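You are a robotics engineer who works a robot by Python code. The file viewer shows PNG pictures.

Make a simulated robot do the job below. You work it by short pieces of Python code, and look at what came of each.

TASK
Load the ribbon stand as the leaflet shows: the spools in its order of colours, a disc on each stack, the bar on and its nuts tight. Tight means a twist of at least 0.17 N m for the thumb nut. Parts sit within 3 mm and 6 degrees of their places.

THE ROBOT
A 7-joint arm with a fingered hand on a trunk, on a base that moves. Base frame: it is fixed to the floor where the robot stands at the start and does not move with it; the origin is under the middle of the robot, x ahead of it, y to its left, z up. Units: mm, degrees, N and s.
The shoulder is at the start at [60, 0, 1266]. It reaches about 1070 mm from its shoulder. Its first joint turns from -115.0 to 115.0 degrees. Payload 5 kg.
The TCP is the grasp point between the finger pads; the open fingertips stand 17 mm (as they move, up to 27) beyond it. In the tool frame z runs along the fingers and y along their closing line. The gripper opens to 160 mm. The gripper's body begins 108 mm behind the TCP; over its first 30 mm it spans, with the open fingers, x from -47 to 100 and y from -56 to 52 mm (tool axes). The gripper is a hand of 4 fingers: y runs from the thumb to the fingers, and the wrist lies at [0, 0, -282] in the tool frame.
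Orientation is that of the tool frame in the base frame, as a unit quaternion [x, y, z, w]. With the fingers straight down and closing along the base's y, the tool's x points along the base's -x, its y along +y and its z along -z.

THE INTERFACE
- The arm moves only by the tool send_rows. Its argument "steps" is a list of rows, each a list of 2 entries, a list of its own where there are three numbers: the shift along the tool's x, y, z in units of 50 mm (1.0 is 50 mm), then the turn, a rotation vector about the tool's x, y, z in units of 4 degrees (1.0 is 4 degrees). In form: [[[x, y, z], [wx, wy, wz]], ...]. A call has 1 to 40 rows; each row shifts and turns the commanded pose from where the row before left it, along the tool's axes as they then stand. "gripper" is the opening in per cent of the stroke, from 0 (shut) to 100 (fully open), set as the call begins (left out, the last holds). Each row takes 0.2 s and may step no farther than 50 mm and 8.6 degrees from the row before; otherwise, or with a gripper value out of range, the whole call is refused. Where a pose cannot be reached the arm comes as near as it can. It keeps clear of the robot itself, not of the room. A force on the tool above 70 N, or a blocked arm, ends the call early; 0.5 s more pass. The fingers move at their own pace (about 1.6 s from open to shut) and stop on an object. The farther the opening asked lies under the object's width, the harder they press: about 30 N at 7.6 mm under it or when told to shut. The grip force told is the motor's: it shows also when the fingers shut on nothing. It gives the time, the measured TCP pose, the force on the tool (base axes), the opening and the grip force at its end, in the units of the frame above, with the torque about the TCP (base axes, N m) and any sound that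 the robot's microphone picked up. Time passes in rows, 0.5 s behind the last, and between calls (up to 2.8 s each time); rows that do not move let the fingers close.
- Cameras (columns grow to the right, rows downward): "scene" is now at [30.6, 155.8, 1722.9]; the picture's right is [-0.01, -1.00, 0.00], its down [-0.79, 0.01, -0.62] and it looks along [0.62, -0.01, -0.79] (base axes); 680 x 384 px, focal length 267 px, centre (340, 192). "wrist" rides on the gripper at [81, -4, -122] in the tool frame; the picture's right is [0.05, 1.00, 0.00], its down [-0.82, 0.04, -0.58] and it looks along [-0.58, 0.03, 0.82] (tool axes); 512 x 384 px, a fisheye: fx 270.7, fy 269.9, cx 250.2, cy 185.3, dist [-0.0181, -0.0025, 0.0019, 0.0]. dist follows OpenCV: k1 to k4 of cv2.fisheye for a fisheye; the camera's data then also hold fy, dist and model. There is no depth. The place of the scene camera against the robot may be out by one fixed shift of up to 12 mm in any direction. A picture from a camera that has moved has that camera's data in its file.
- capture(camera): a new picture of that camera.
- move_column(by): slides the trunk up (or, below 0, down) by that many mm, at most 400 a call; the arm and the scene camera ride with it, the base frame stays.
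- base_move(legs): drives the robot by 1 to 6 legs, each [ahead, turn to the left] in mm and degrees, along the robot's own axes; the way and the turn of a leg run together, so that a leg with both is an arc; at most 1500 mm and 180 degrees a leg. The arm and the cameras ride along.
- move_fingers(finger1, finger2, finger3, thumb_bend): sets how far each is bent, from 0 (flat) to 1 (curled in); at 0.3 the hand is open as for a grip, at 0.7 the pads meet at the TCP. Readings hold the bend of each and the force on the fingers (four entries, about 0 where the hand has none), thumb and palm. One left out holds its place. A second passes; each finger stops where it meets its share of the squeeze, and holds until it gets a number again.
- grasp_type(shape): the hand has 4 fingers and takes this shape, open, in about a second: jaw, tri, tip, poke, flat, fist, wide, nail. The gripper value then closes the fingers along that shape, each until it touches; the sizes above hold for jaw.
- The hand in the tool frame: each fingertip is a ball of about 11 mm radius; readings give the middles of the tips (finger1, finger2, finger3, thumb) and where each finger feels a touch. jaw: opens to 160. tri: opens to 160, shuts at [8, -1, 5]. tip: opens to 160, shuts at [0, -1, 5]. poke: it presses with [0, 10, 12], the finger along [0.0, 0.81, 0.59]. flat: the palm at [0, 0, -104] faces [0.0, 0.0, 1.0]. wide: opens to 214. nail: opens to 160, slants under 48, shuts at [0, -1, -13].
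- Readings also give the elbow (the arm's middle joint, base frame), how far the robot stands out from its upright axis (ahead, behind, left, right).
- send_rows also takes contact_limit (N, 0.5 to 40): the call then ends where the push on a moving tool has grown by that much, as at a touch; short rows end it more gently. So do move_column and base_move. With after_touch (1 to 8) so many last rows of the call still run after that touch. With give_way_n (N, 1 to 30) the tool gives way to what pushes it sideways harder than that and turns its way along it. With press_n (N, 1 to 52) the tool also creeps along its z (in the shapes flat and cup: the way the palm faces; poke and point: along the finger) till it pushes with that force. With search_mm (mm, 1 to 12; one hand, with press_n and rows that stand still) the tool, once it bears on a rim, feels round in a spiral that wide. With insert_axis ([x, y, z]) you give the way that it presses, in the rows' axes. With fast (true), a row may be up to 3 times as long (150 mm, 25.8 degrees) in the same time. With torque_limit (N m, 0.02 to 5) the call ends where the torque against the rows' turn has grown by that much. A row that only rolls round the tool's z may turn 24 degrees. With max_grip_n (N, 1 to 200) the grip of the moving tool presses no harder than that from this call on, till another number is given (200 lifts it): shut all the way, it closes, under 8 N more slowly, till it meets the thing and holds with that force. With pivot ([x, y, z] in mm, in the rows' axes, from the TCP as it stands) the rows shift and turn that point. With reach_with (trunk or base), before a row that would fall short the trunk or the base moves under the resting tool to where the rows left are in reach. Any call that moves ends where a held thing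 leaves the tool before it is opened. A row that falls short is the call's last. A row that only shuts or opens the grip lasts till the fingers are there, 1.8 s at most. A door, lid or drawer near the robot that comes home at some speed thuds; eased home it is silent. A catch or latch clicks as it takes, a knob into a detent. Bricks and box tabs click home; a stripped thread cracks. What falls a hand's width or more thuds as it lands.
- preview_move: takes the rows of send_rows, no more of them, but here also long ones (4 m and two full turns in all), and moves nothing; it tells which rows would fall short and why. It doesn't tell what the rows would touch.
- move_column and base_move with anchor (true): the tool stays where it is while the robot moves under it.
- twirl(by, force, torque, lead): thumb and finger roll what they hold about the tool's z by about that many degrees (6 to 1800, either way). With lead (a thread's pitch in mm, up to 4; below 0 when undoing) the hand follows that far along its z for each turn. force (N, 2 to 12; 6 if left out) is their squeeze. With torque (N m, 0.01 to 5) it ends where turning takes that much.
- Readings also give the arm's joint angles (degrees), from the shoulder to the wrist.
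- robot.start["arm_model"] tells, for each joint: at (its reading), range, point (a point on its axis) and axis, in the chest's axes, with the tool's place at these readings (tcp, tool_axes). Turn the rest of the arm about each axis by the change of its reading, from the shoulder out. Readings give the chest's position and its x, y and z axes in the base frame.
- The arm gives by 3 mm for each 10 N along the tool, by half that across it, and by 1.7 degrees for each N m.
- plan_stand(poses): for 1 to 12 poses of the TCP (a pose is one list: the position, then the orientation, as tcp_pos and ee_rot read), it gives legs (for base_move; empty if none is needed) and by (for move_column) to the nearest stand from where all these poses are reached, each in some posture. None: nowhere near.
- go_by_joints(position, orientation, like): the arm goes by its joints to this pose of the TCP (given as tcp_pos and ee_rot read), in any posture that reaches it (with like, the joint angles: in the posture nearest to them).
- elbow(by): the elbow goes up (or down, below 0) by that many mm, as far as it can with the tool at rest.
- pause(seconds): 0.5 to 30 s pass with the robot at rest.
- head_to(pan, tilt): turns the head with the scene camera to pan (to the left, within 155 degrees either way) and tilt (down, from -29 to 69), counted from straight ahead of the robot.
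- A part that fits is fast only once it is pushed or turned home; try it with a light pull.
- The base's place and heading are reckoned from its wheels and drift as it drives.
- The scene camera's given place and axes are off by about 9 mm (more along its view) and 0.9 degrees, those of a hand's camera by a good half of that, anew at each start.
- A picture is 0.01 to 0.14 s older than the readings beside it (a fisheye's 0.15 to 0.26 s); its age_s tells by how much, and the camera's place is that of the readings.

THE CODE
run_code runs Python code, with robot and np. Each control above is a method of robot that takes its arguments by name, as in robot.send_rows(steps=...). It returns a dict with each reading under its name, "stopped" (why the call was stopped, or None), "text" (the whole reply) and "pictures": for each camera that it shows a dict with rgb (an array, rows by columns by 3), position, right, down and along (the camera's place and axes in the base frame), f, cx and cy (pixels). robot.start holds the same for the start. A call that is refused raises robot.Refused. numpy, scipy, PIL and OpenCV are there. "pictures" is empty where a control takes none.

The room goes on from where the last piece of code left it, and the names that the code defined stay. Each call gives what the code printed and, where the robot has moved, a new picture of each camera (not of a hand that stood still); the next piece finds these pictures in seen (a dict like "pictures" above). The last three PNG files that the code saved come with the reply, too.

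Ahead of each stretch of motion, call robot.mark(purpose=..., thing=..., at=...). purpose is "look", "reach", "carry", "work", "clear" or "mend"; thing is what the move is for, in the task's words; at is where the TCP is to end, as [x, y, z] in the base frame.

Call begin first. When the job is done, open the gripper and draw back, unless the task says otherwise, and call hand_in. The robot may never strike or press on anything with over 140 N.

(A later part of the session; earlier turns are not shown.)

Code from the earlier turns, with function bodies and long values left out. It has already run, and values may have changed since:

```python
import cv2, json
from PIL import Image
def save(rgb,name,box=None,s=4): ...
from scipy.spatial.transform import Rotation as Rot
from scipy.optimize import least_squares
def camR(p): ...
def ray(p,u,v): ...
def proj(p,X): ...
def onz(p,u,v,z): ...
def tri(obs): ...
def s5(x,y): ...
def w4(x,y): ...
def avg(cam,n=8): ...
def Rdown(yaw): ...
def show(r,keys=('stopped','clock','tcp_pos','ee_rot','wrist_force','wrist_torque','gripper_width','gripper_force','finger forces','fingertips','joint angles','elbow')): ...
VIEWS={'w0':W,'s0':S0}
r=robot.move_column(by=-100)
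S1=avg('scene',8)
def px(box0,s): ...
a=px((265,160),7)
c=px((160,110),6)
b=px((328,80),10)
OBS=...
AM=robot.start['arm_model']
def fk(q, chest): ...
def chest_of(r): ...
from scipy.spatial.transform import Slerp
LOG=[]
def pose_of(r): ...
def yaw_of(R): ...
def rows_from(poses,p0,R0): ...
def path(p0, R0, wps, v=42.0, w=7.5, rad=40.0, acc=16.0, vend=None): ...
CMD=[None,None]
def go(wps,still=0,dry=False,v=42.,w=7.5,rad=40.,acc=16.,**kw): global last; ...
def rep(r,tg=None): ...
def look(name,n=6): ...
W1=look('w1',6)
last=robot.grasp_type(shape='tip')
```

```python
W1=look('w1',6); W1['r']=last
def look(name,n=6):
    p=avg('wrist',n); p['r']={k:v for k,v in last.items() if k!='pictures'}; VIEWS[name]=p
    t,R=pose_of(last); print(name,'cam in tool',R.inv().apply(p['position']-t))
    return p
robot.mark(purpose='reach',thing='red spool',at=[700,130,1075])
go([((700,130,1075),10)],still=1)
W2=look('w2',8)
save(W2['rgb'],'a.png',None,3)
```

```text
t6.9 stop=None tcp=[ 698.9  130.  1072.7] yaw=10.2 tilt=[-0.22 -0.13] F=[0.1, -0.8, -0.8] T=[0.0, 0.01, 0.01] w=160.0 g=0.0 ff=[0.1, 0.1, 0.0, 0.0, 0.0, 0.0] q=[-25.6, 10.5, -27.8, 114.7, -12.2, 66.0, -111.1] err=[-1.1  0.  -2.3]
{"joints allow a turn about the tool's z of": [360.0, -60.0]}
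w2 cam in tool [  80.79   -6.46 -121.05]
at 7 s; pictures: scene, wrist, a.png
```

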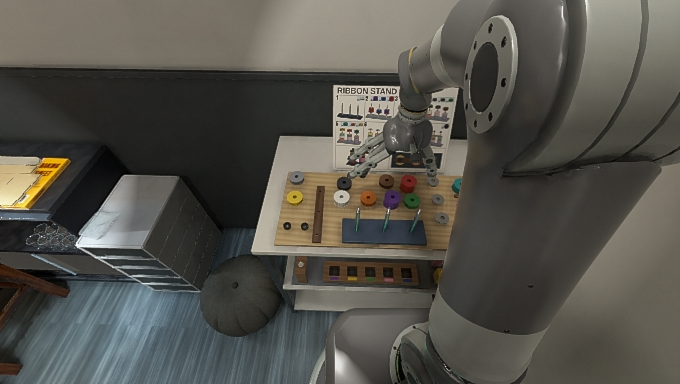

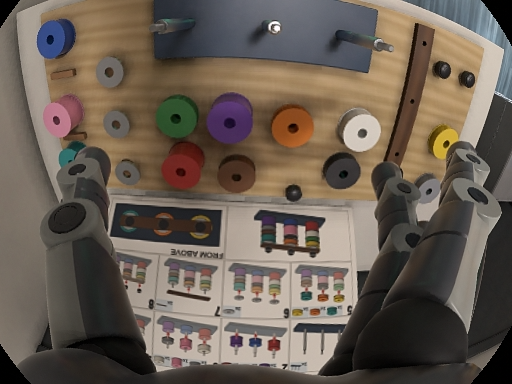

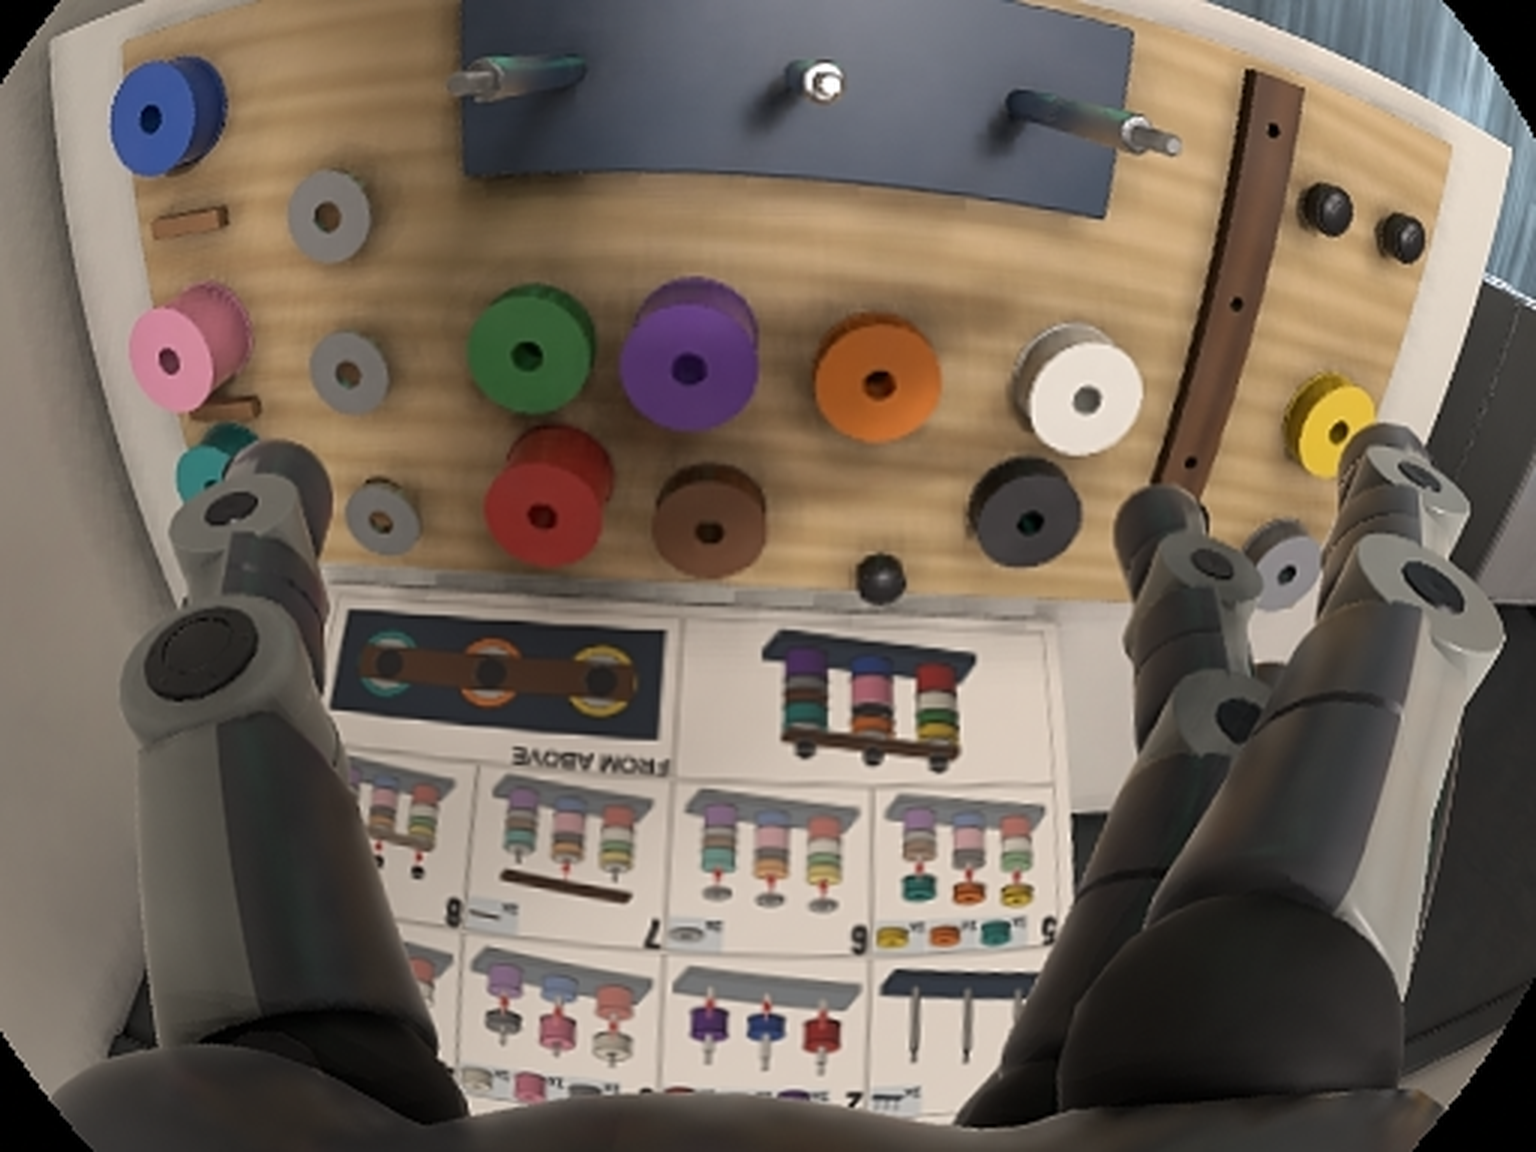

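```python
d=px((0,0),3)
OBS['w2']={'blue':d(150,119),'pink':d(169,361),'d1':d(328,216),'d2':d(348,373),'d3':d(380,519),'green':d(527,355),'red':d(542,516),'purple':d(689,369),'brown':d(709,532),'orange':d(879,384),'white':d(1087,399),'black':d(1030,523),'yellow':d(1338,432),'grey':d(1288,573),
'b0':d(1190,463),'b1':d(1237,304),'b2':d(1273,131),'pL1':d(1174,146),'pM1':d(827,84),'pR1':d(456,85),'pR0':d(575,68),'pL0':d(1018,102),'bBR':d(466,175),'bBL':d(1106,218),'mFR':d(124,43),'lBR':d(334,592),'lBL':d(1056,622)}
for k in OBS['w1']:
    if k in OBS['w2']: print(k,*tri([(W2,*OBS['w2'][k]),(W1,*OBS['w1'][k])]))
save(W2['rgb'],'a.png',(130,0,500,110),5)
save(W2['rgb'],'b.png',(30,40,160,200),8)
save(W1['rgb'],'c.png',(300,130,420,280),8)
```

```text
blue [ 661.51 -149.46  888.77] [0.9, 0.9]
pink [ 774.39 -132.27  899.23] [1.3, 1.3]
d1 [706.76 -56.31 874.14] [0.8, 0.8]
d2 [780.71 -44.   873.49] [1.0, 1.0]
d3 [859.63 -28.39 872.94] [0.9, 0.9]
green [755.95  43.05 878.22] [1.0, 1.0]
red [822.38  60.86 897.43] [1.0, 1.0]
purple [741.08 111.74 897.59] [0.7, 0.7]
brown [827.66 136.5  876.73] [1.0, 1.0]
pR0 [634.19  43.76 877.76] [0.0, 0.0]
bBR [682.37   6.99 875.91] [1.1, 1.1]
mFR [ 625.41 -194.71  861.97] [0.4, 0.4]
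lBR [934.06 -70.71 850.46] [2.5, 2.5]
at 7 s; pictures: a.png, b.png, c.png
```

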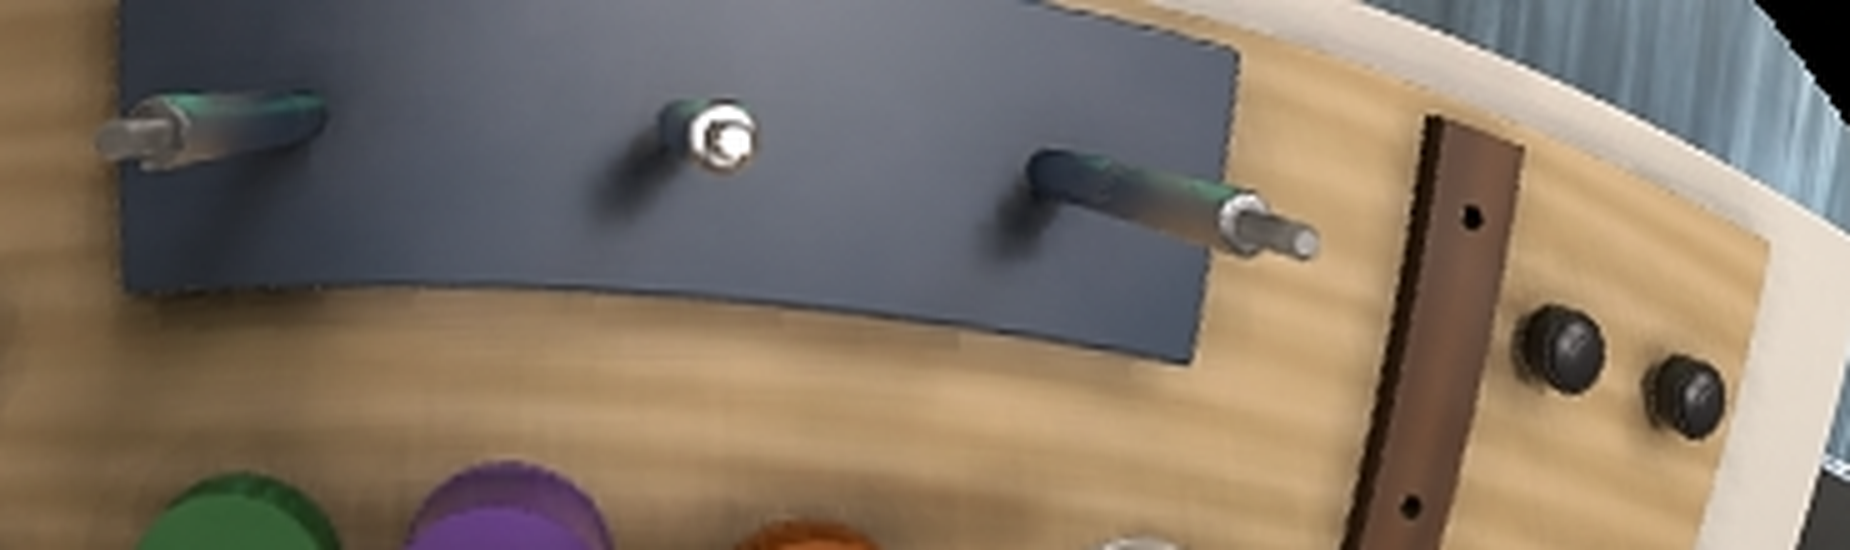

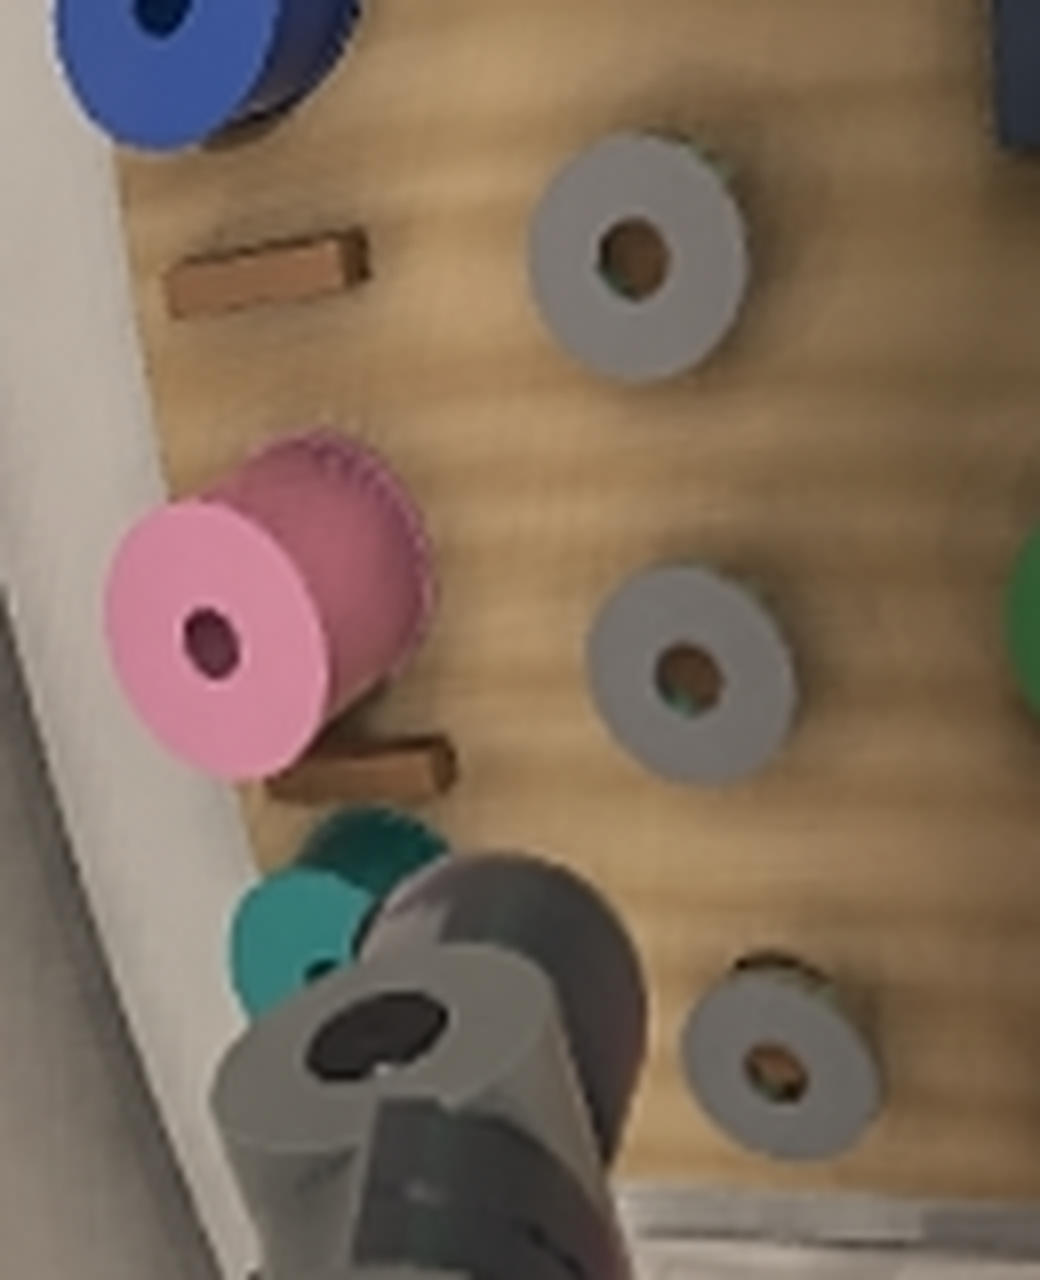

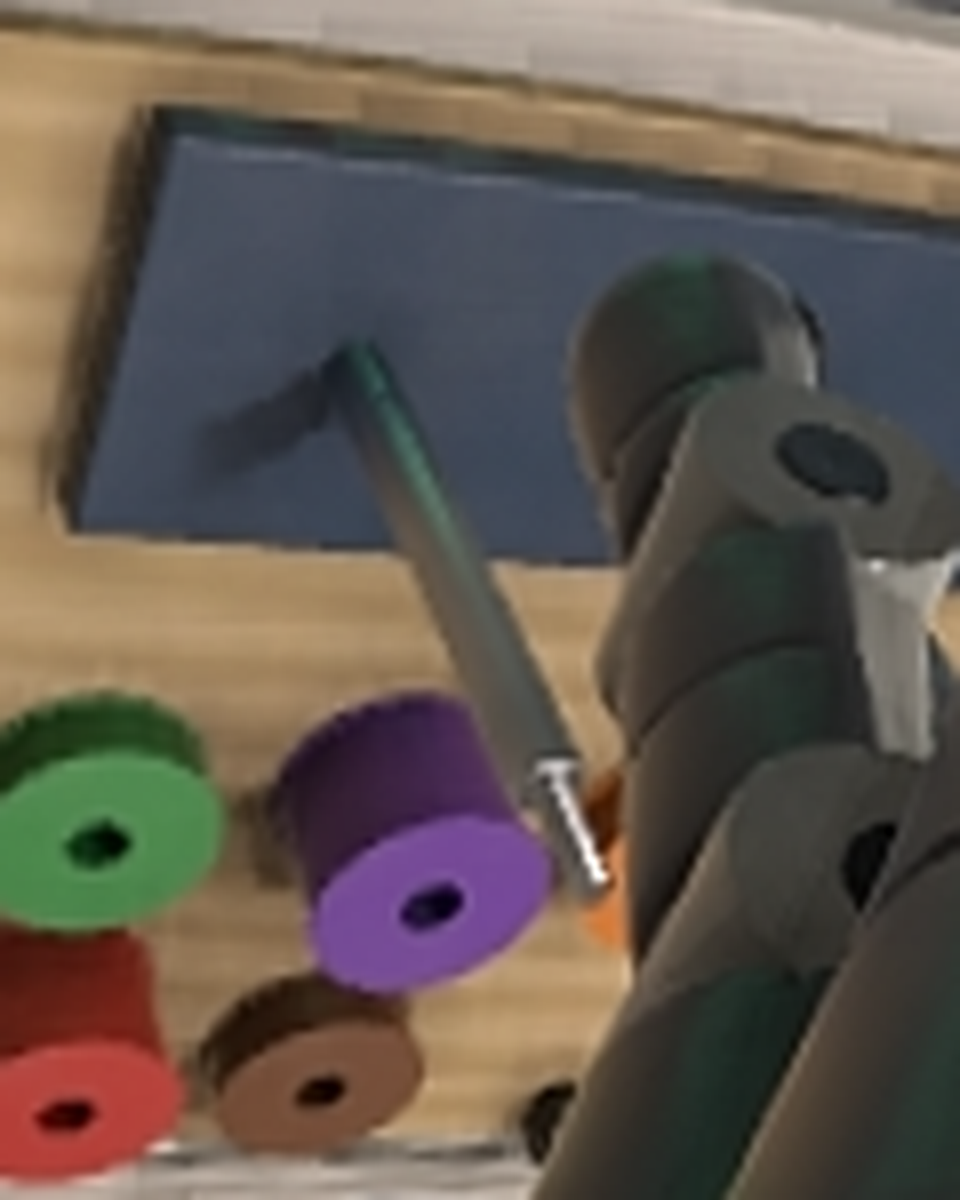

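```python
from scipy.ndimage import map_coordinates, gaussian_filter
MOUNT=np.zeros(6)   # wrist camera correction: mm, deg in camera axes
DV={}
def corr(p,m=None,dv=None):
    m=MOUNT if m is None else m
    R=camR(p); U,_,Vt=np.linalg.svd(R); R=U@Vt
    pos=np.array(p['position'],float)+R@m[:3]; R=R@Rot.from_rotvec(np.radians(m[3:])).as_matrix()
    if dv is not None:
        pos=pos+dv[:3]; R=Rot.from_rotvec(np.radians(dv[3:])).as_matrix()@R
    q=dict(p); q['position']=pos; q['right'],q['down'],q['along']=R.T; return q
def V(n): return corr(VIEWS[n],MOUNT,DV.get(n))
def rays(p,uv):
    uv=np.atleast_2d(uv)
    x=(uv[:,0]-p['cx'])/p['f']; y=(uv[:,1]-p['cy'])/p.get('fy',p['f'])
    if p.get('model')=='fisheye':
        td=np.hypot(x,y)+1e-12; th=td.copy(); k=p['dist']
        for i in range(6): th=td/(1+k[0]*th**2+k[1]*th**4+k[2]*th**6)
        d=np.c_[x/td*np.sin(th),y/td*np.sin(th),np.cos(th)]
    else:
        d=np.c_[x,y,np.ones(len(x))]; d/=np.linalg.norm(d,axis=1)[:,None]
    return d@camR(p).T
def samp(img,uv):
    sh=uv.shape[:-1]; u=uv.reshape(-1,2)
    return np.stack([map_coordinates(img[...,c].astype(float),[u[:,1],u[:,0]],order=1,mode='nearest') for c in range(3)],-1).reshape(*sh,3)
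def circ(C,R,n=48,N=None):
    t=np.linspace(0,2*np.pi,n,endpoint=False); e=np.c_[np.cos(t),np.sin(t),0*t]
    if N is not None:
        N=np.array(N,float); ax=np.cross([0,0,1],N); 
        if np.linalg.norm(ax)>1e-9: e=Rot.from_rotvec(ax/np.linalg.norm(ax)*np.arcsin(np.linalg.norm(ax))).apply(e)
    return np.array(C,float)+R*e
def edges(p,C,R,span=2.5,n=60,ref=None,inside=True,tol=28,N=None,Rref=None):
    img=p['rgb']; uv=proj(p,circ(C,R,n,N)); tg=np.roll(uv,-1,0)-np.roll(uv,1,0); nr=np.c_[tg[:,1],-tg[:,0]]; nr/=np.linalg.norm(nr,axis=1)[:,None]
    c=proj(p,C)[0]; nr*=np.sign(((uv-c)*nr).sum(1))[:,None]
    if not inside: nr=-nr
    if ref is None: ref=np.median(samp(img,proj(p,circ(C,Rref or 15,n,N))),0)
    s=np.arange(-span-2,span+2.01,0.25); pr=samp(img,uv[:,None]+s[None,:,None]*nr[:,None])
    out=[]
    for i in range(n):
        if not(3<uv[i,0]<508 and 3<uv[i,1]<380): continue
        g=np.linalg.norm(pr[i,4:]-pr[i,:-4],axis=1); sg=s[2:-2]
        ok=[j for j in range(4,len(g)-4) if g[j]>=g[j-1] and g[j]>=g[j+1] and g[j]>9 and abs(sg[j])<=span and np.linalg.norm(pr[i,max(j+2-8,0)]-ref)<tol]
        if not ok: continue
        j=max(ok,key=lambda j:g[j]); w=np.clip(g[j-4:j+5]-0.5*g[j],0,None)
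        out.append(uv[i]+nr[i]*(w@sg[j-4:j+5]/w.sum()))
    return np.array(out).reshape(-1,2)
def cres(p,uv,C,R,N=None):
    d=rays(p,uv); o=p['position']; N=np.array([0,0,1.]) if N is None else N
    t=((np.array(C)-o)@N)/(d@N); X=o+d*t[:,None]-C; r=np.linalg.norm(X,axis=1); e=X/r[:,None]
    tg=np.cross(N,e); m=np.cross(d,tg); m/=np.linalg.norm(m,axis=1)[:,None]
    return (r-R)*np.abs((m*e).sum(1))/t*p['f']
HT={'red':36,'purple':36,'pink':36,'blue':26,'white':26,'teal':26,'green':16,'brown':16,'orange':16,'black':16,'yellow':16,'grey':16}
PT={}
for k in list(HT)+['d1','d2','d3']:
    if k in OBS['w1'] and k in OBS['w2']: PT[k]=tri([(W2,*OBS['w2'][k]),(W1,*OBS['w1'][k])])[0]
    else:
        v='w2' if k in OBS['w2'] else 'w1'; PT[k]=onz(VIEWS[v],*OBS[v][k],862+HT[k])
RAD={'sp':25.,'hole':6.5,'d':19.,'dh':6.}
def overlay(p,items,name,box=None,s=4):
    box=box or (0,0,p['rgb'].shape[1],p['rgb'].shape[0])
    im=np.array(Image.fromarray(p['rgb']).crop(box).resize((int((box[2]-box[0])*s),int((box[3]-box[1])*s)),Image.BICUBIC))
    for uv,col in items:
        for u in np.atleast_2d(uv):
            if np.all(np.isfinite(u)) and len(u): cv2.circle(im,(int(round((u[0]-box[0]+.5)*s-.5)),int(round((u[1]-box[1]+.5)*s-.5))),1,col,-1)
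    Image.fromarray(im).save(name)
def fitc(p,C,R,span=3,it=3,freeR=False,**kw):
    C=np.array(C,float)
    for i in range(it):
        uv=edges(p,C,R,span=span if i==0 else 1.5,**kw)
        if len(uv)<12: return C,R,uv,9
        f=lambda x:np.r_[cres(p,uv,np.r_[x[:2],C[2]],x[2],kw.get('N')),(x[2]-R)*(0.01 if freeR else 100)]
        s=least_squares(f,np.r_[C[:2],R],loss='soft_l1',f_scale=0.25); C[:2]=s.x[:2]; R=s.x[2]
    e=cres(p,uv,C,R,kw.get('N')); return C,R,uv[np.abs(e)<0.7],np.median(np.abs(e))
EDG={}
for v in ('w1','w2'):
    it=[]
    for k in PT:
        if k in OBS[v]:
            isd=k[0]=='d'
            C0=onz(V(v),*OBS[v][k],PT[k][2])
            C,R,uv,e=fitc(V(v),C0,19 if isd else 25,freeR=True,Rref=12 if isd else 15)
            C2,R2,uv2,e2=fitc(V(v),C,6,span=1.5,freeR=True,inside=False,Rref=12 if isd else 15)
            print(v,k,C,round(R,2),len(uv),round(e,2),'|',C2[:2]-C[:2],round(R2,2),len(uv2))
            EDG[v,k,'d' if isd else 'sp']=uv; it+=[(uv,(0,255,0)),(uv2,(255,255,0))]
    overlay(V(v),it,v+'.png',(0,0,512,290),3.5)
```

```text
w1 red [822.74  62.19 897.43] 27.03 56 0.17 | [0.31 0.11] 6.14 60
w1 purple [741.74 112.84 897.59] 26.94 59 0.14 | [0.   0.21] 6.75 60
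w1 pink [ 774.48 -132.04  899.23] 26.9 59 0.1 | [-0.25  0.25] 6.52 60
w1 blue [ 661.36 -149.14  888.77] 26.72 60 0.13 | [ 0.11 -0.07] 6.56 60
w1 teal [ 850.66 -121.72  888.  ] 26.59 53 0.14 | [-0.09  0.34] 6.27 60
w1 green [756.74  43.96 878.22] 26.89 58 0.15 | [0.33 0.16] 6.42 60
w1 brown [828.2  137.96 876.73] 27.01 53 0.15 | [-0.18 -0.28] 6.1 60
w1 d1 [707.42 -55.89 874.14] 20.76 60 0.16 | [0.11 0.31] 6.68 60
w1 d2 [781.47 -43.07 873.49] 20.95 58 0.18 | [-0.21 -0.04] 6.8 60
w1 d3 [860.52 -26.82 872.94] 20.81 51 0.18 | [ 1.56 -0.01] 5.91 56
w2 red [823.99  60.58 897.43] 27.19 59 0.13 | [-0.14  0.03] 6.63 60
w2 purple [741.86 111.41 897.59] 27.3 47 0.1 | [0.15 0.15] 6.81 60
w2 pink [ 775.86 -133.28  899.23] 26.99 60 0.08 | [ 0.12 -0.1 ] 6.81 60
w2 blue [ 662.45 -149.93  888.77] 26.88 58 0.11 | [-0.01  0.06] 6.77 60
w2 white [716.41 279.91 888.  ] 27.07 60 0.12 | [-0.02 -0.03] 6.7 60
w2 green [757.46  42.79 878.22] 27.11 60 0.09 | [ 0.17 -0.04] 6.91 60
w2 brown [828.85 136.26 876.73] 27.25 57 0.17 | [0.45 0.29] 6.41 60
w2 orange [738.2  190.96 878.  ] 27.1 41 0.11 | [0.27 0.27] 6.78 58
w2 black [787.27 284.73 878.  ] 26.99 58 0.13 | [0.17 0.08] 6.76 60
w2 yellow [689.75 439.55 878.  ] 27.06 44 0.12 | [-0.02  0.1 ] 6.74 46
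w2 grey [779.55 460.85 878.  ] 26.82 42 0.15 | [ 0.15 -0.09] 6.58 60
w2 d1 [708.11 -57.15 874.14] 21.08 60 0.11 | [0.02 0.02] 6.84 60
w2 d2 [782.42 -44.84 873.49] 21.04 59 0.12 | [0.24 0.19] 6.79 60
w2 d3 [862.09 -28.34 872.94] 21.23 52 0.15 | [ 0.68 -0.16] 6.78 60
at 7 s; pictures: w1.png, w2.png
```

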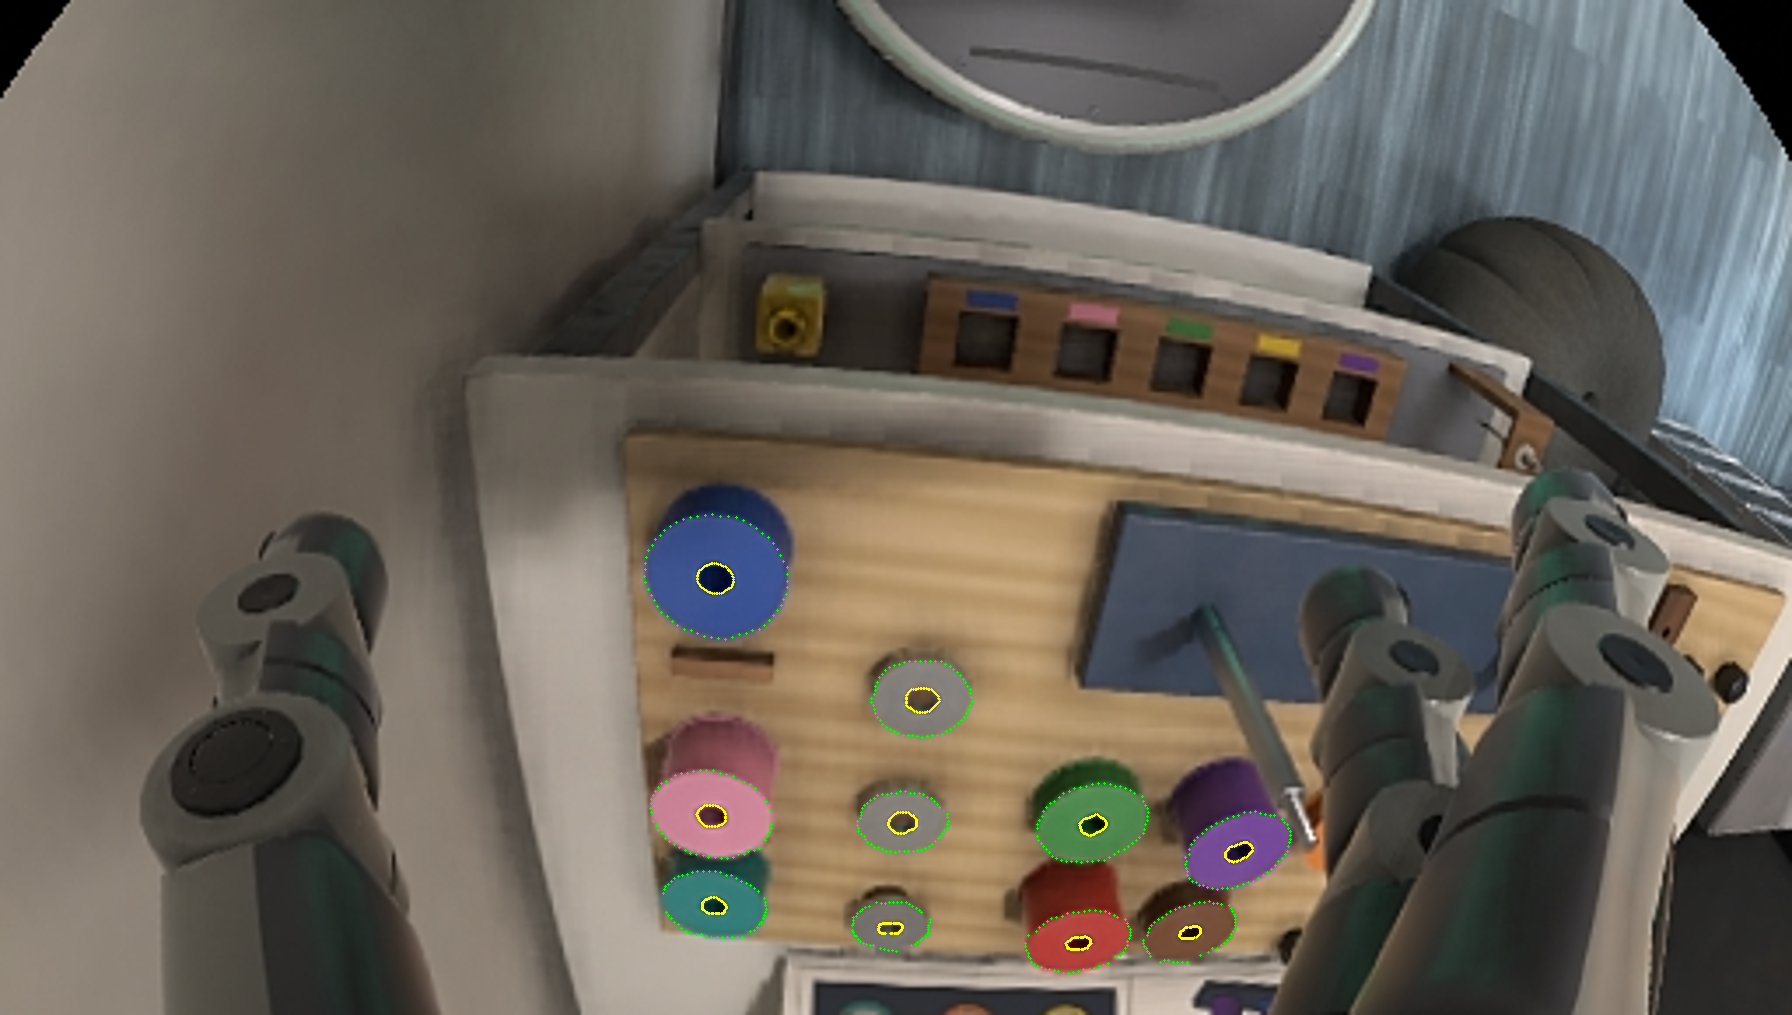

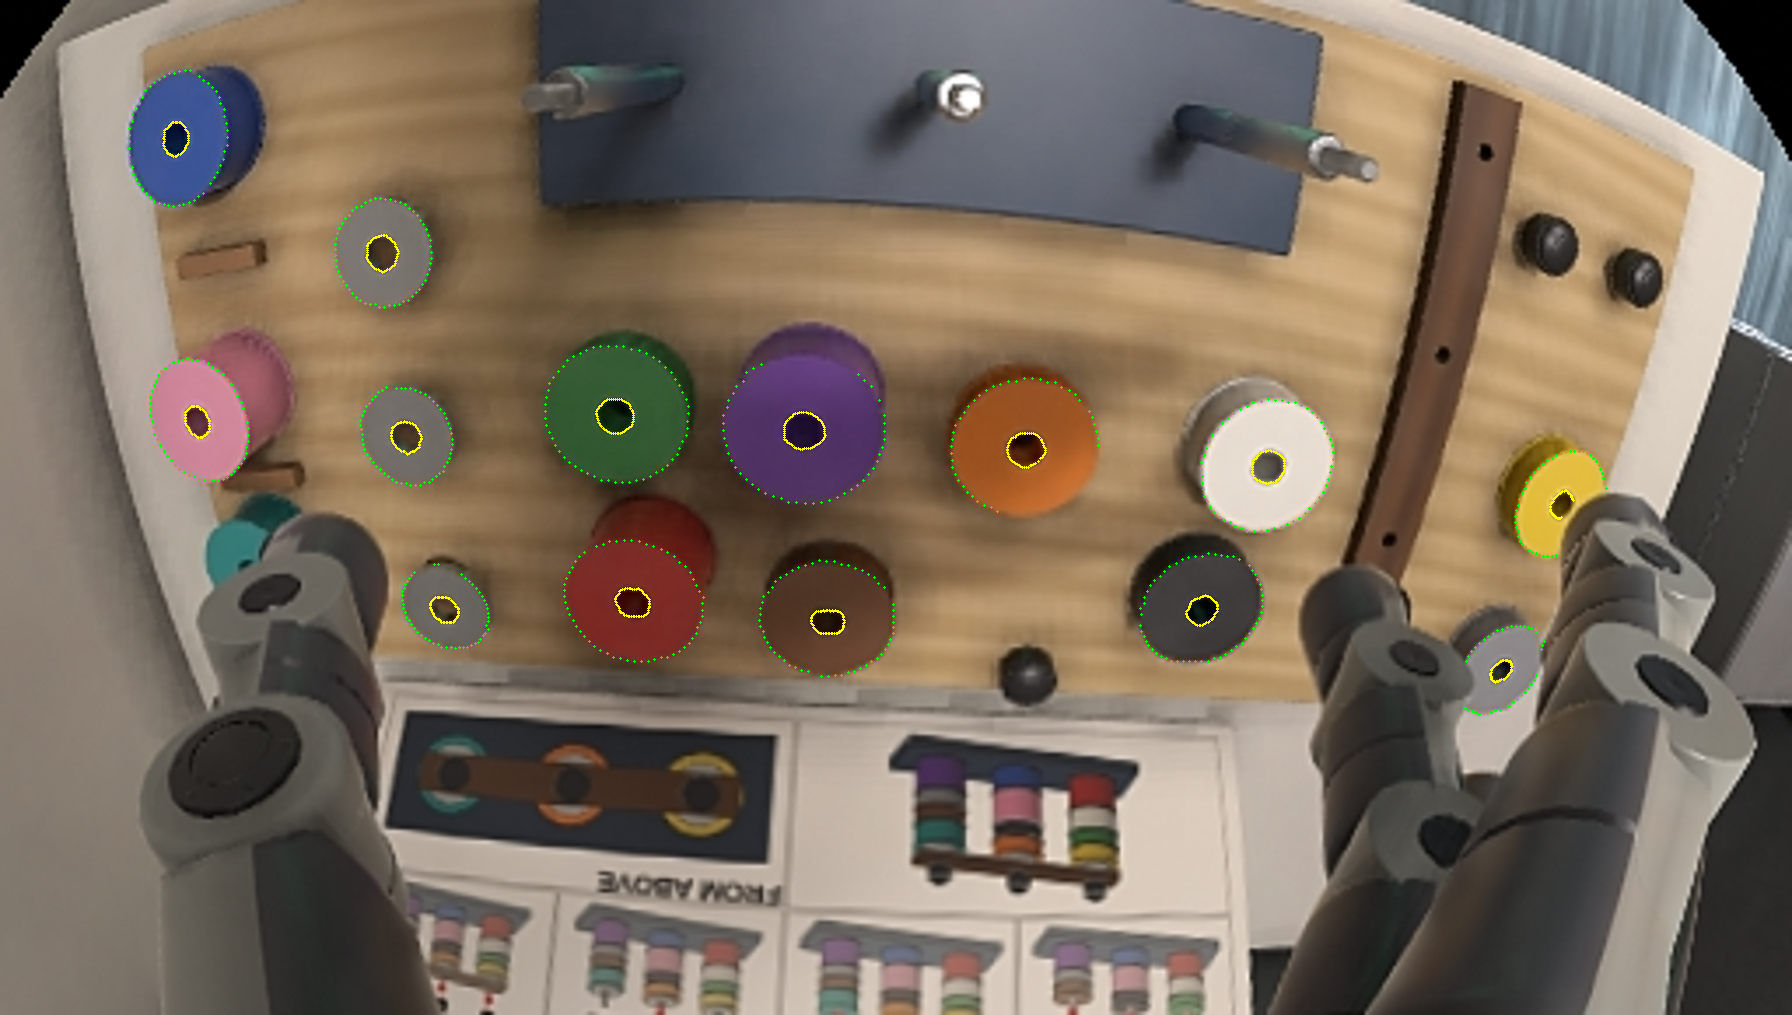

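```python
e5=px((130,0),5); e8=px((300,130),8)
CLK={('w2','pL',2):e5(1304,243),('w2','pL',1):e5(1243,226),('w2','pL',0):e5(1049,173),('w2','pM',2):e5(733,142),('w2','pM',1):e5(723,135),('w2','pM',0):e5(682,124),('w2','pR',2):e5(113,141),('w2','pR',1):e5(160,133),('w2','pR',0):e5(305,114),
('w1','pR',0):e8(352,362),('w1','pR',1):e8(552,783),('w1','pR',2):e8(592,886)}
PAR={'zt':898.,'zm':888.,'zs':878.,'zd':873.5,'Rsp':27.,'Rd':21.,'z0':876.,'z1':975.,'z2':995.}
CLS={k:{36:'zt',26:'zm',16:'zs'}[h] for k,h in HT.items()}; CLS.update({k:'zd' for k in ('d1','d2','d3')})
XY={k:PT[k][:2].copy() for k in PT}; XY.update({'pL':np.array([602.,220]),'pM':np.array([618.,132]),'pR':np.array([634.,44])})
ZX={}  # features with their own height: name->z
EXTRA=[]
def BA(verbose=True,svp=0.5,svr=0.06):
    global MOUNT
    vs=sorted({k[0] for k in EDG}|{k[0] for k in CLK}); xs=sorted(XY); ps=sorted(PAR)
    x0=np.r_[MOUNT,np.concatenate([DV.get(v,np.zeros(6)) for v in vs]),np.concatenate([XY[k] for k in xs]),[PAR[k] for k in ps]]
    def un(x):
        m=x[:6]; dv={v:x[6+6*i:12+6*i] for i,v in enumerate(vs)}; o=6+6*len(vs)
        xy={k:x[o+2*i:o+2*i+2] for i,k in enumerate(xs)}; o+=2*len(xs)
        return m,dv,xy,dict(zip(ps,x[o:]))
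    def f(x):
        m,dv,xy,pa=un(x); cams={v:corr(VIEWS[v],m,dv[v]) for v in vs}
        R=[m[:3]/3.,m[3:]/0.4]+[np.r_[dv[v][:3]/svp,dv[v][3:]/svr] for v in vs]
        for (v,k,t),uv in EDG.items():
            R.append(cres(cams[v],uv[::2],np.r_[xy[k],pa[CLS[k]]],pa['R'+t])/0.35)
        for (v,k,l),uv in CLK.items():
            R.append((proj(cams[v],np.r_[xy[k],pa['z%s'%l]])[0]-uv)/0.35)
        for g in EXTRA: R.append(np.atleast_1d(g(cams,xy,pa,m)))
        R.append((x-x0)*1e-3)
        return np.concatenate(R)
    s=least_squares(f,x0,loss='soft_l1',f_scale=2.0,x_scale='jac')
    m,dv,xy,pa=un(s.x); MOUNT=m.copy(); DV.update(dv); XY.update(xy); PAR.update(pa)
    sd=np.sqrt(np.diag(np.linalg.inv(s.jac.T@s.jac))); sm,sdv,sxy,spa=un(sd)
    if verbose:
        print('rms',np.sqrt(np.mean(s.fun**2)),'mount',MOUNT,'sd',sm)
        print({k:round(float(v),2) for k,v in PAR.items()})
        for v in vs[-6:]: print(v,DV[v])
        print({k:tuple(np.round(XY[k],1).tolist()) for k in xs}, 'sd pM',sxy['pM'])
        print('pitch',np.linalg.norm(XY['pL']-XY['pM']),np.linalg.norm(XY['pR']-XY['pM']),'mid off',(XY['pL']+XY['pR'])/2-XY['pM'])
BA()
# scene camera correction
def fit_scene(v):
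    ks=[k for k in OBS[v] if k in CLS]
    X=np.array([np.r_[XY[k],PAR[CLS[k]]] for k in ks]+[np.r_[XY[k],PAR['z0']] for k in ('pL','pM','pR')]+[np.r_[XY[k],PAR['z2']] for k in ('pL','pM','pR')])
    U=np.array([OBS[v][k] for k in ks]+[OBS[v][k+'0'] for k in ('pL','pM','pR')]+[OBS[v][k+'1'] for k in ('pL','pM','pR')])
    s=least_squares(lambda m:np.r_[((proj(corr(VIEWS[v],m),X)-U)/0.3).ravel(),m[:3]/10,m[3:]/0.7],np.zeros(6),loss='soft_l1'); print(s.x,np.abs(s.fun).mean()); return s.x
MS=fit_scene('s1'); S1c=corr(S1,MS)
print(tri([(S1c,*OBS['s1']['lBR']),(V('w1'),*OBS['w1']['lBR']),(V('w2'),*OBS['w2']['lBR'])]),tri([(S1c,*OBS['s1']['lBL']),(V('w2'),*OBS['w2']['lBL'])]))
print(tri([(S1c,*OBS['s1']['lkTL']),(V('w2'),*d(658,740))]),tri([(S1c,*b(370,420)),(V('w2'),*d(868,960))]),tri([(S1c,*b(640,658)),(V('w2'),*d(673,781))]))
print('mat',tri([(V('w1'),*OBS['w1']['mFR']),(V('w2'),*OBS['w2']['mFR'])]))
for k in('b0','b1','b2'): print(k,tri([(S1c,*OBS['s1'][k]),(V('w2'),*OBS['w2'][k])]))
```

```text
rms 0.5583278765113302 mount [ 0.03  0.   -0.   -0.36 -0.09 -0.  ] sd [3.   3.   3.   0.08 0.1  0.13]
{'zt': 901.32, 'zm': 889.4, 'zs': 881.4, 'zd': 876.49, 'Rsp': 26.91, 'Rd': 20.9, 'z0': 877.25, 'z1': 984.75, 'z2': 1005.55}
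w1 [ 0.01 -0.01  0.26 -0.01 -0.03 -0.  ]
w2 [-0.01  0.01 -0.26  0.01  0.02  0.  ]
{'black': (787.9, 283.3), 'blue': (664.0, -149.3), 'brown': (828.3, 135.9), 'd1': (709.3, -56.1), 'd2': (783.1, -43.7), 'd3': (862.2, -27.3), 'green': (758.1, 43.3), 'grey': (780.6, 457.7), 'orange': (739.0, 190.2), 'pL': (608.5, 210.7), 'pM': (622.5, 126.9), 'pR': (636.7, 43.3), 'pink': (776.7, -132.2), 'purple': (742.4, 111.3), 'red': (823.7, 61.0), 'teal': (854.6, -122.0), 'white': (718.0, 279.4), 'yellow': (691.2, 436.5)} sd pM [3.07 3.06]
pitch 84.9397848688323 84.77647304814413 mid off [0.11 0.1 ]
[ 0.61  7.38  4.77 -1.01  0.11  0.  ] 0.44868958925325997
(array([931.51, -72.37, 855.66]), [4.6, 1.8, 4.0]) (array([857.07, 338.94, 859.68]), [0.4, 0.4])
(array([929.89, 131.31, 922.71]), [0.1, 0.1]) (array([ 958.23,  243.6 , 1020.22]), [0.4, 0.4]) (array([923.03, 138.68, 956.13]), [2.8, 2.8])
mat (array([ 627.59, -194.7 ,  862.13]), [0.2, 0.2])
b0 (array([738.71, 360.06, 871.71]), [0.5, 0.5])
b1 (array([654.34, 343.51, 874.38]), [0.8, 0.8])
b2 (array([571.26, 328.14, 873.85]), [0.5, 0.5])
at 7 s; pictures: none, as the robot has not moved
```

```python
TA=np.degrees(np.arctan2(-(XY['pL']-XY['pR'])[0],(XY['pL']-XY['pR'])[1])); print('table angle',TA)
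Fv=np.array([np.cos(np.radians(TA)),np.sin(np.radians(TA))]); Lv=np.array([-Fv[1],Fv[0]])
ZM=863.5; H={k:{36:38,26:26,16:18}[h] for k,h in HT.items()}; H.update(d1=3,d2=3,d3=3)
for k,uv in (('n2',e5(1571,350)),('n1',e5(1693,398)),('n3',d(881,580))): XY_=onz(V('w2'),*uv,878); PT[k]=XY_; print(k,XY_)
for k in('b0','b1','b2'): PT[k]=onz(V('w2'),*OBS['w2'][k],873)
LOOSE=set(H)|{'n1','n2','n3','bar'}; STACK={'pL':[],'pM':[],'pR':[]}
def obstacles(loose,stack):
    O=[]
    for k in loose:
        if k in HT: O.append((k,XY[k],27,ZM+H[k]))
        elif k[0]=='d': O.append((k,XY[k],21,ZM+13))
        elif k[0]=='n': O.append((k,PT[k][:2],12,ZM+18))
        else:
            for t in np.linspace(-.12,1.12,25): O.append((k,PT['b0'][:2]*(1-t)+PT['b2'][:2]*t,14,ZM+10))
    for p in stack:
        O.append((p,XY[p],5.5,PAR['z2']))
        if stack[p]: O.append((p+'s',XY[p],27,PAR['z0']+sum(H[k] for k in stack[p])))
    return O
def hand_pts(w):
    out=[]
    for a_,b_,r0,r1 in [((0,46,-104),(0,w/2+11,5),14,11),((0,-44,-104),(0,-w/2-13,4),15,11),((30,46,-104),(30,123,-13),14,11),((-30,46,-104),(-30,123,-13),14,11)]:
        for t in np.linspace(0,1,12): out.append(np.r_[np.array(a_)*(1-t)+np.array(b_)*t,r0*(1-t)+r1*t])
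    for x in (-40,-20,0,20,40,65,90):
        for y in (-40,-20,0,20,40): out.append([x,y,-114 if x<50 else -118,10])
    return np.array(out)
def clear(p,yaw,w,O,skip=()):
    hp=hand_pts(w); X=Rdown(yaw).apply(hp[:,:3])+p; best=(99,'')
    for k,c,r,z in O:
        if k in skip: continue
        dr=np.linalg.norm(X[:,:2]-c,axis=1)-r; dz=X[:,2]-z
        dd=np.where((dr<0)&(dz<0),np.maximum(dr,dz),np.hypot(np.clip(dr,0,None),np.clip(dz,0,None)))-hp[:,3]
        if dd.min()<best[0]: best=(dd.min(),k)
    dl=((903+0.5*(X[:,2]-858))-X[:,:2]@Fv)*0.894-hp[:,3]; l=X[:,:2]@Lv; m=(l>-240)&(l<205)
    if m.any() and dl[m].min()<best[0]: best=(dl[m].min(),'leaf')
    dw=(l+400-hp[:,3]).min()
    if dw<best[0]: best=(dw,'wall')
    return best
print('wall l',onz(S1c,*a(1610,330),858)[:2]@Lv, 'table right edge', onz(V('w1'),134,103,858)[:2]@Lv, onz(V('w2'),*d(50,40),858)[:2]@Lv)
SEQ=[('red','pL'),('purple','pR'),('blue','pM'),('pink','pM'),('white','pL'),('grey','pR'),('green','pL'),('black','pM'),('brown','pR'),('teal','pR'),('orange','pM'),('yellow','pL')]
GB={38:29,26:20,18:13}  # ball centre above the spool's foot
loose=set(LOOSE); st={k:[] for k in STACK}; ys=np.arange(50,-200,-15); print(' '*14+''.join(f'{y:5d}' for y in ys))
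for k,p in SEQ:
    O=obstacles(loose,st); g=GB[H[k]]+5
    print(f'{k:8s} pick ',''.join(f'{clear(np.r_[XY[k],ZM+g],y,66,O,(k,))[0]:5.0f}' for y in ys))
    loose.discard(k); O=obstacles(loose,st)
    print(f'{p:8s} put  ',''.join(f'{clear(np.r_[XY[p],PAR["z0"]+sum(H[j] for j in st[p])+g],y,64,O,(p,p+"s"))[0]:5.0f}' for y in ys))
    st[p].append(k)
```

```text
table angle 9.57465506684618
n2 [590.29 372.47 878.  ]
n1 [581.59 425.93 878.  ]
n3 [839.04 223.63 878.  ]
wall l -369.0998358440426 table right edge -360.0100273124772 -357.8951836851834
                 50   35   20    5  -10  -25  -40  -55  -70  -85 -100 -115 -130 -145 -160 -175 -190
red      pick     -0    2    5    1    1    0  -17  -26  -28  -27  -28  -21   -7   13    5    1    1
pL       put      21   27   22   21   26   22   21   24   24   24   23   15    7  -11   -3    5  -16
purple   pick      9    2    1    1    2   10   14   14   11   12   18   19    9    2    0    0    2
pR       put       6  -12   -3    5  -16   -0   15   15   14   14   15   14   20   27   22   21   26
blue     pick     44   39   30   21   14   17   14   -9  -11  -11  -11    4   18    7    5    6    5
pM       put       7  -11   -3    2  -16   -0    8    6    5    5    6    5    6  -12   -3    2  -16
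pink     pick     21   24   24   19   18   22   17    7   -1   -3    1   10   16    6    3    4    4
pM       put       9  -10   -3    5  -16    0   20   37   40   40   40   27    8  -10   -3    5  -16
white    pick     10   12    8    8   11   16   13    2   -7   -9   -8   -0    9   11    8    7   10
pL       put      21   10    4    2    7   16   27   39   50   53   43   28    9  -10   -3    4  -15
grey     pick     36   48   40   32   28   29   23   14    9    9   15   25   36   33   15   15   10
pR       put       7  -12   -3    4  -16    0   19   36   36   36   36   31   20   10    3    2    7
green    pick     -3    3    2    4    2    2    2    2    9   26    7    7    7    7   15   13    7
pL       put      24   15    9    8   12   20   30   41   52   55   45   34   17   -1    0    7   -4
black    pick     10   10   16   19   25   21  -17  -35  -37  -36  -37  -30  -16    2    4    2    2
pM       put      17   -1    0    4   -4    9   28   39   50   55   44   32   17   -1    0    2   -4
brown    pick      2    2   19   18    0  -22  -39  -49  -51  -50  -50  -44  -30   -9   16   18   19
pR       put      13   -5   -2    4  -10    5   25   39   50   54   43   31   20   10    3    2    7
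teal     pick     14   14   15   17   18   -4  -21  -30  -23   17   44   32   13    3    0    2    1
pR       put      23   10    8    8    7   19   30   40   51   56   45   34   23   14    8    7   11
orange   pick     -0   24   20   19   22   22   21    5   13    5   17   27   41   51   54   48   22
pM       put      20   10    3    2    7   16   27   39   50   54   43   32   21   10    5    4    7
yellow   pick     25   19   15   15   17   23   31   41   44   41   34   17   15   15   16   17   11
pL       put      21   10    4    2    7   16   27   39   50   54   43   32   21   11    5    4    7
at 7 s; pictures: none, as the robot has not moved
```

```python
def pct(w): return float(w/160*100)
def measure(v,keys=None,span=3,minn=24,show=None):
    it=[]
    for k in (keys or [k for k in LOOSE if k in CLS]):
        C=np.r_[XY[k],PAR[CLS[k]]]; isd=k[0]=='d'; t='d' if isd else 'sp'
        uv=proj(V(v),C)[0]
        if not(5<uv[0]<507 and 5<uv[1]<340): continue
        C1,R,e_uv,e=fitc(V(v),C,PAR['R'+t],span=span,Rref=12 if isd else 15)
        C2,R2,uv2,e2=fitc(V(v),C1,6.7,span=1.5,it=2,inside=False,Rref=12 if isd else 15)
        ok=len(e_uv)>=minn and e<0.25 and len(uv2)>25 and np.linalg.norm(C2-C1)<1.0
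        if ok: EDG[v,k,t]=e_uv; it.append((e_uv,(0,255,0))); print(k,(C1-C)[:2],len(e_uv),round(e,2),end='; ')
    print()
    for p_ in ('pL','pM','pR'): it.append((proj(V(v),[np.r_[XY[p_],PAR[z]] for z in('z0','z1','z2')]),(255,0,0)))
    if show: overlay(V(v),it,show,None,3)
robot.mark(purpose='reach',thing='red spool',at=[*XY['red'],898])
go([((*XY['red'],955),20)],still=1,gripper=pct(70))
print(last['fingertips'])
look('w3'); measure('w3',span=5,show='a.png'); BA()
```

```text
t9.1 stop=None tcp=[822.8  59.7 952.9] yaw=19.8 tilt=[0.19 0.27] F=[-0.2, -0.5, 0.6] T=[0.02, -0.04, 0.02] w=65.3 g=0.0 ff=[0.0, 0.0, 0.1, 0.1, 0.1, 0.0] q=[-8.1, 35.1, -23.1, 99.0, 2.3, 57.6, -136.0] err=[-0.86 -1.35 -2.1 ]
{"joints allow a turn about the tool's z of": [360.0, -70.0]}
[[30.5, 122.6, -12.4], [-0.1, 40.2, 6.4], [-29.6, 123.4, -12.8], [0.0, -46.5, 3.2]]
w3 cam in tool [  80.81   -5.69 -121.69]
green [1.78 2.21] 60 0.09; d3 [1.94 1.99] 49 0.12; pink [1.17 2.65] 35 0.1; red [1.75 2.2 ] 43 0.1; brown [2.03 2.2 ] 29 0.09; teal [1.36 2.24] 60 0.14; orange [2.26 2.22] 60 0.06; white [2.12 2.19] 55 0.13; purple [1.81 2.29] 58 0.17; d2 [1.53 2.48] 60 0.09; grey [2.31 3.23] 30 0.18; 
rms 0.54557796201499 mount [ 2.79 -2.12 -1.79 -0.31  0.01 -0.14] sd [2.99 3.03 3.07 0.07 0.09 0.12]
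{'zt': 900.63, 'zm': 888.63, 'zs': 880.56, 'zd': 875.67, 'Rsp': 26.98, 'Rd': 20.97, 'z0': 876.52, 'z1': 984.36, 'z2': 1005.24}
w1 [ 0.28 -0.11  0.28 -0.01 -0.07 -0.04]
w2 [ 0.05  0.82 -0.2   0.03 -0.03 -0.02]
w3 [-0.33 -0.61 -0.07 -0.04  0.09  0.07]
{'black': (784.8, 287.3), 'blue': (661.5, -147.0), 'brown': (825.7, 139.6), 'd1': (706.8, -53.4), 'd2': (780.7, -40.7), 'd3': (860.3, -24.3), 'green': (755.5, 46.4), 'grey': (777.1, 462.5), 'orange': (736.1, 193.8), 'pL': (604.9, 213.9), 'pM': (619.2, 129.9), 'pR': (633.7, 46.1), 'pink': (774.4, -129.5), 'purple': (739.5, 114.6), 'red': (821.1, 64.4), 'teal': (852.7, -119.1), 'white': (714.6, 283.2), 'yellow': (687.4, 440.9)} sd pM [2.86 2.89]
pitch 85.23859805335971 85.03638723372829 mid off [0.1  0.12]
at 9 s; pictures: scene, wrist, a.png
```

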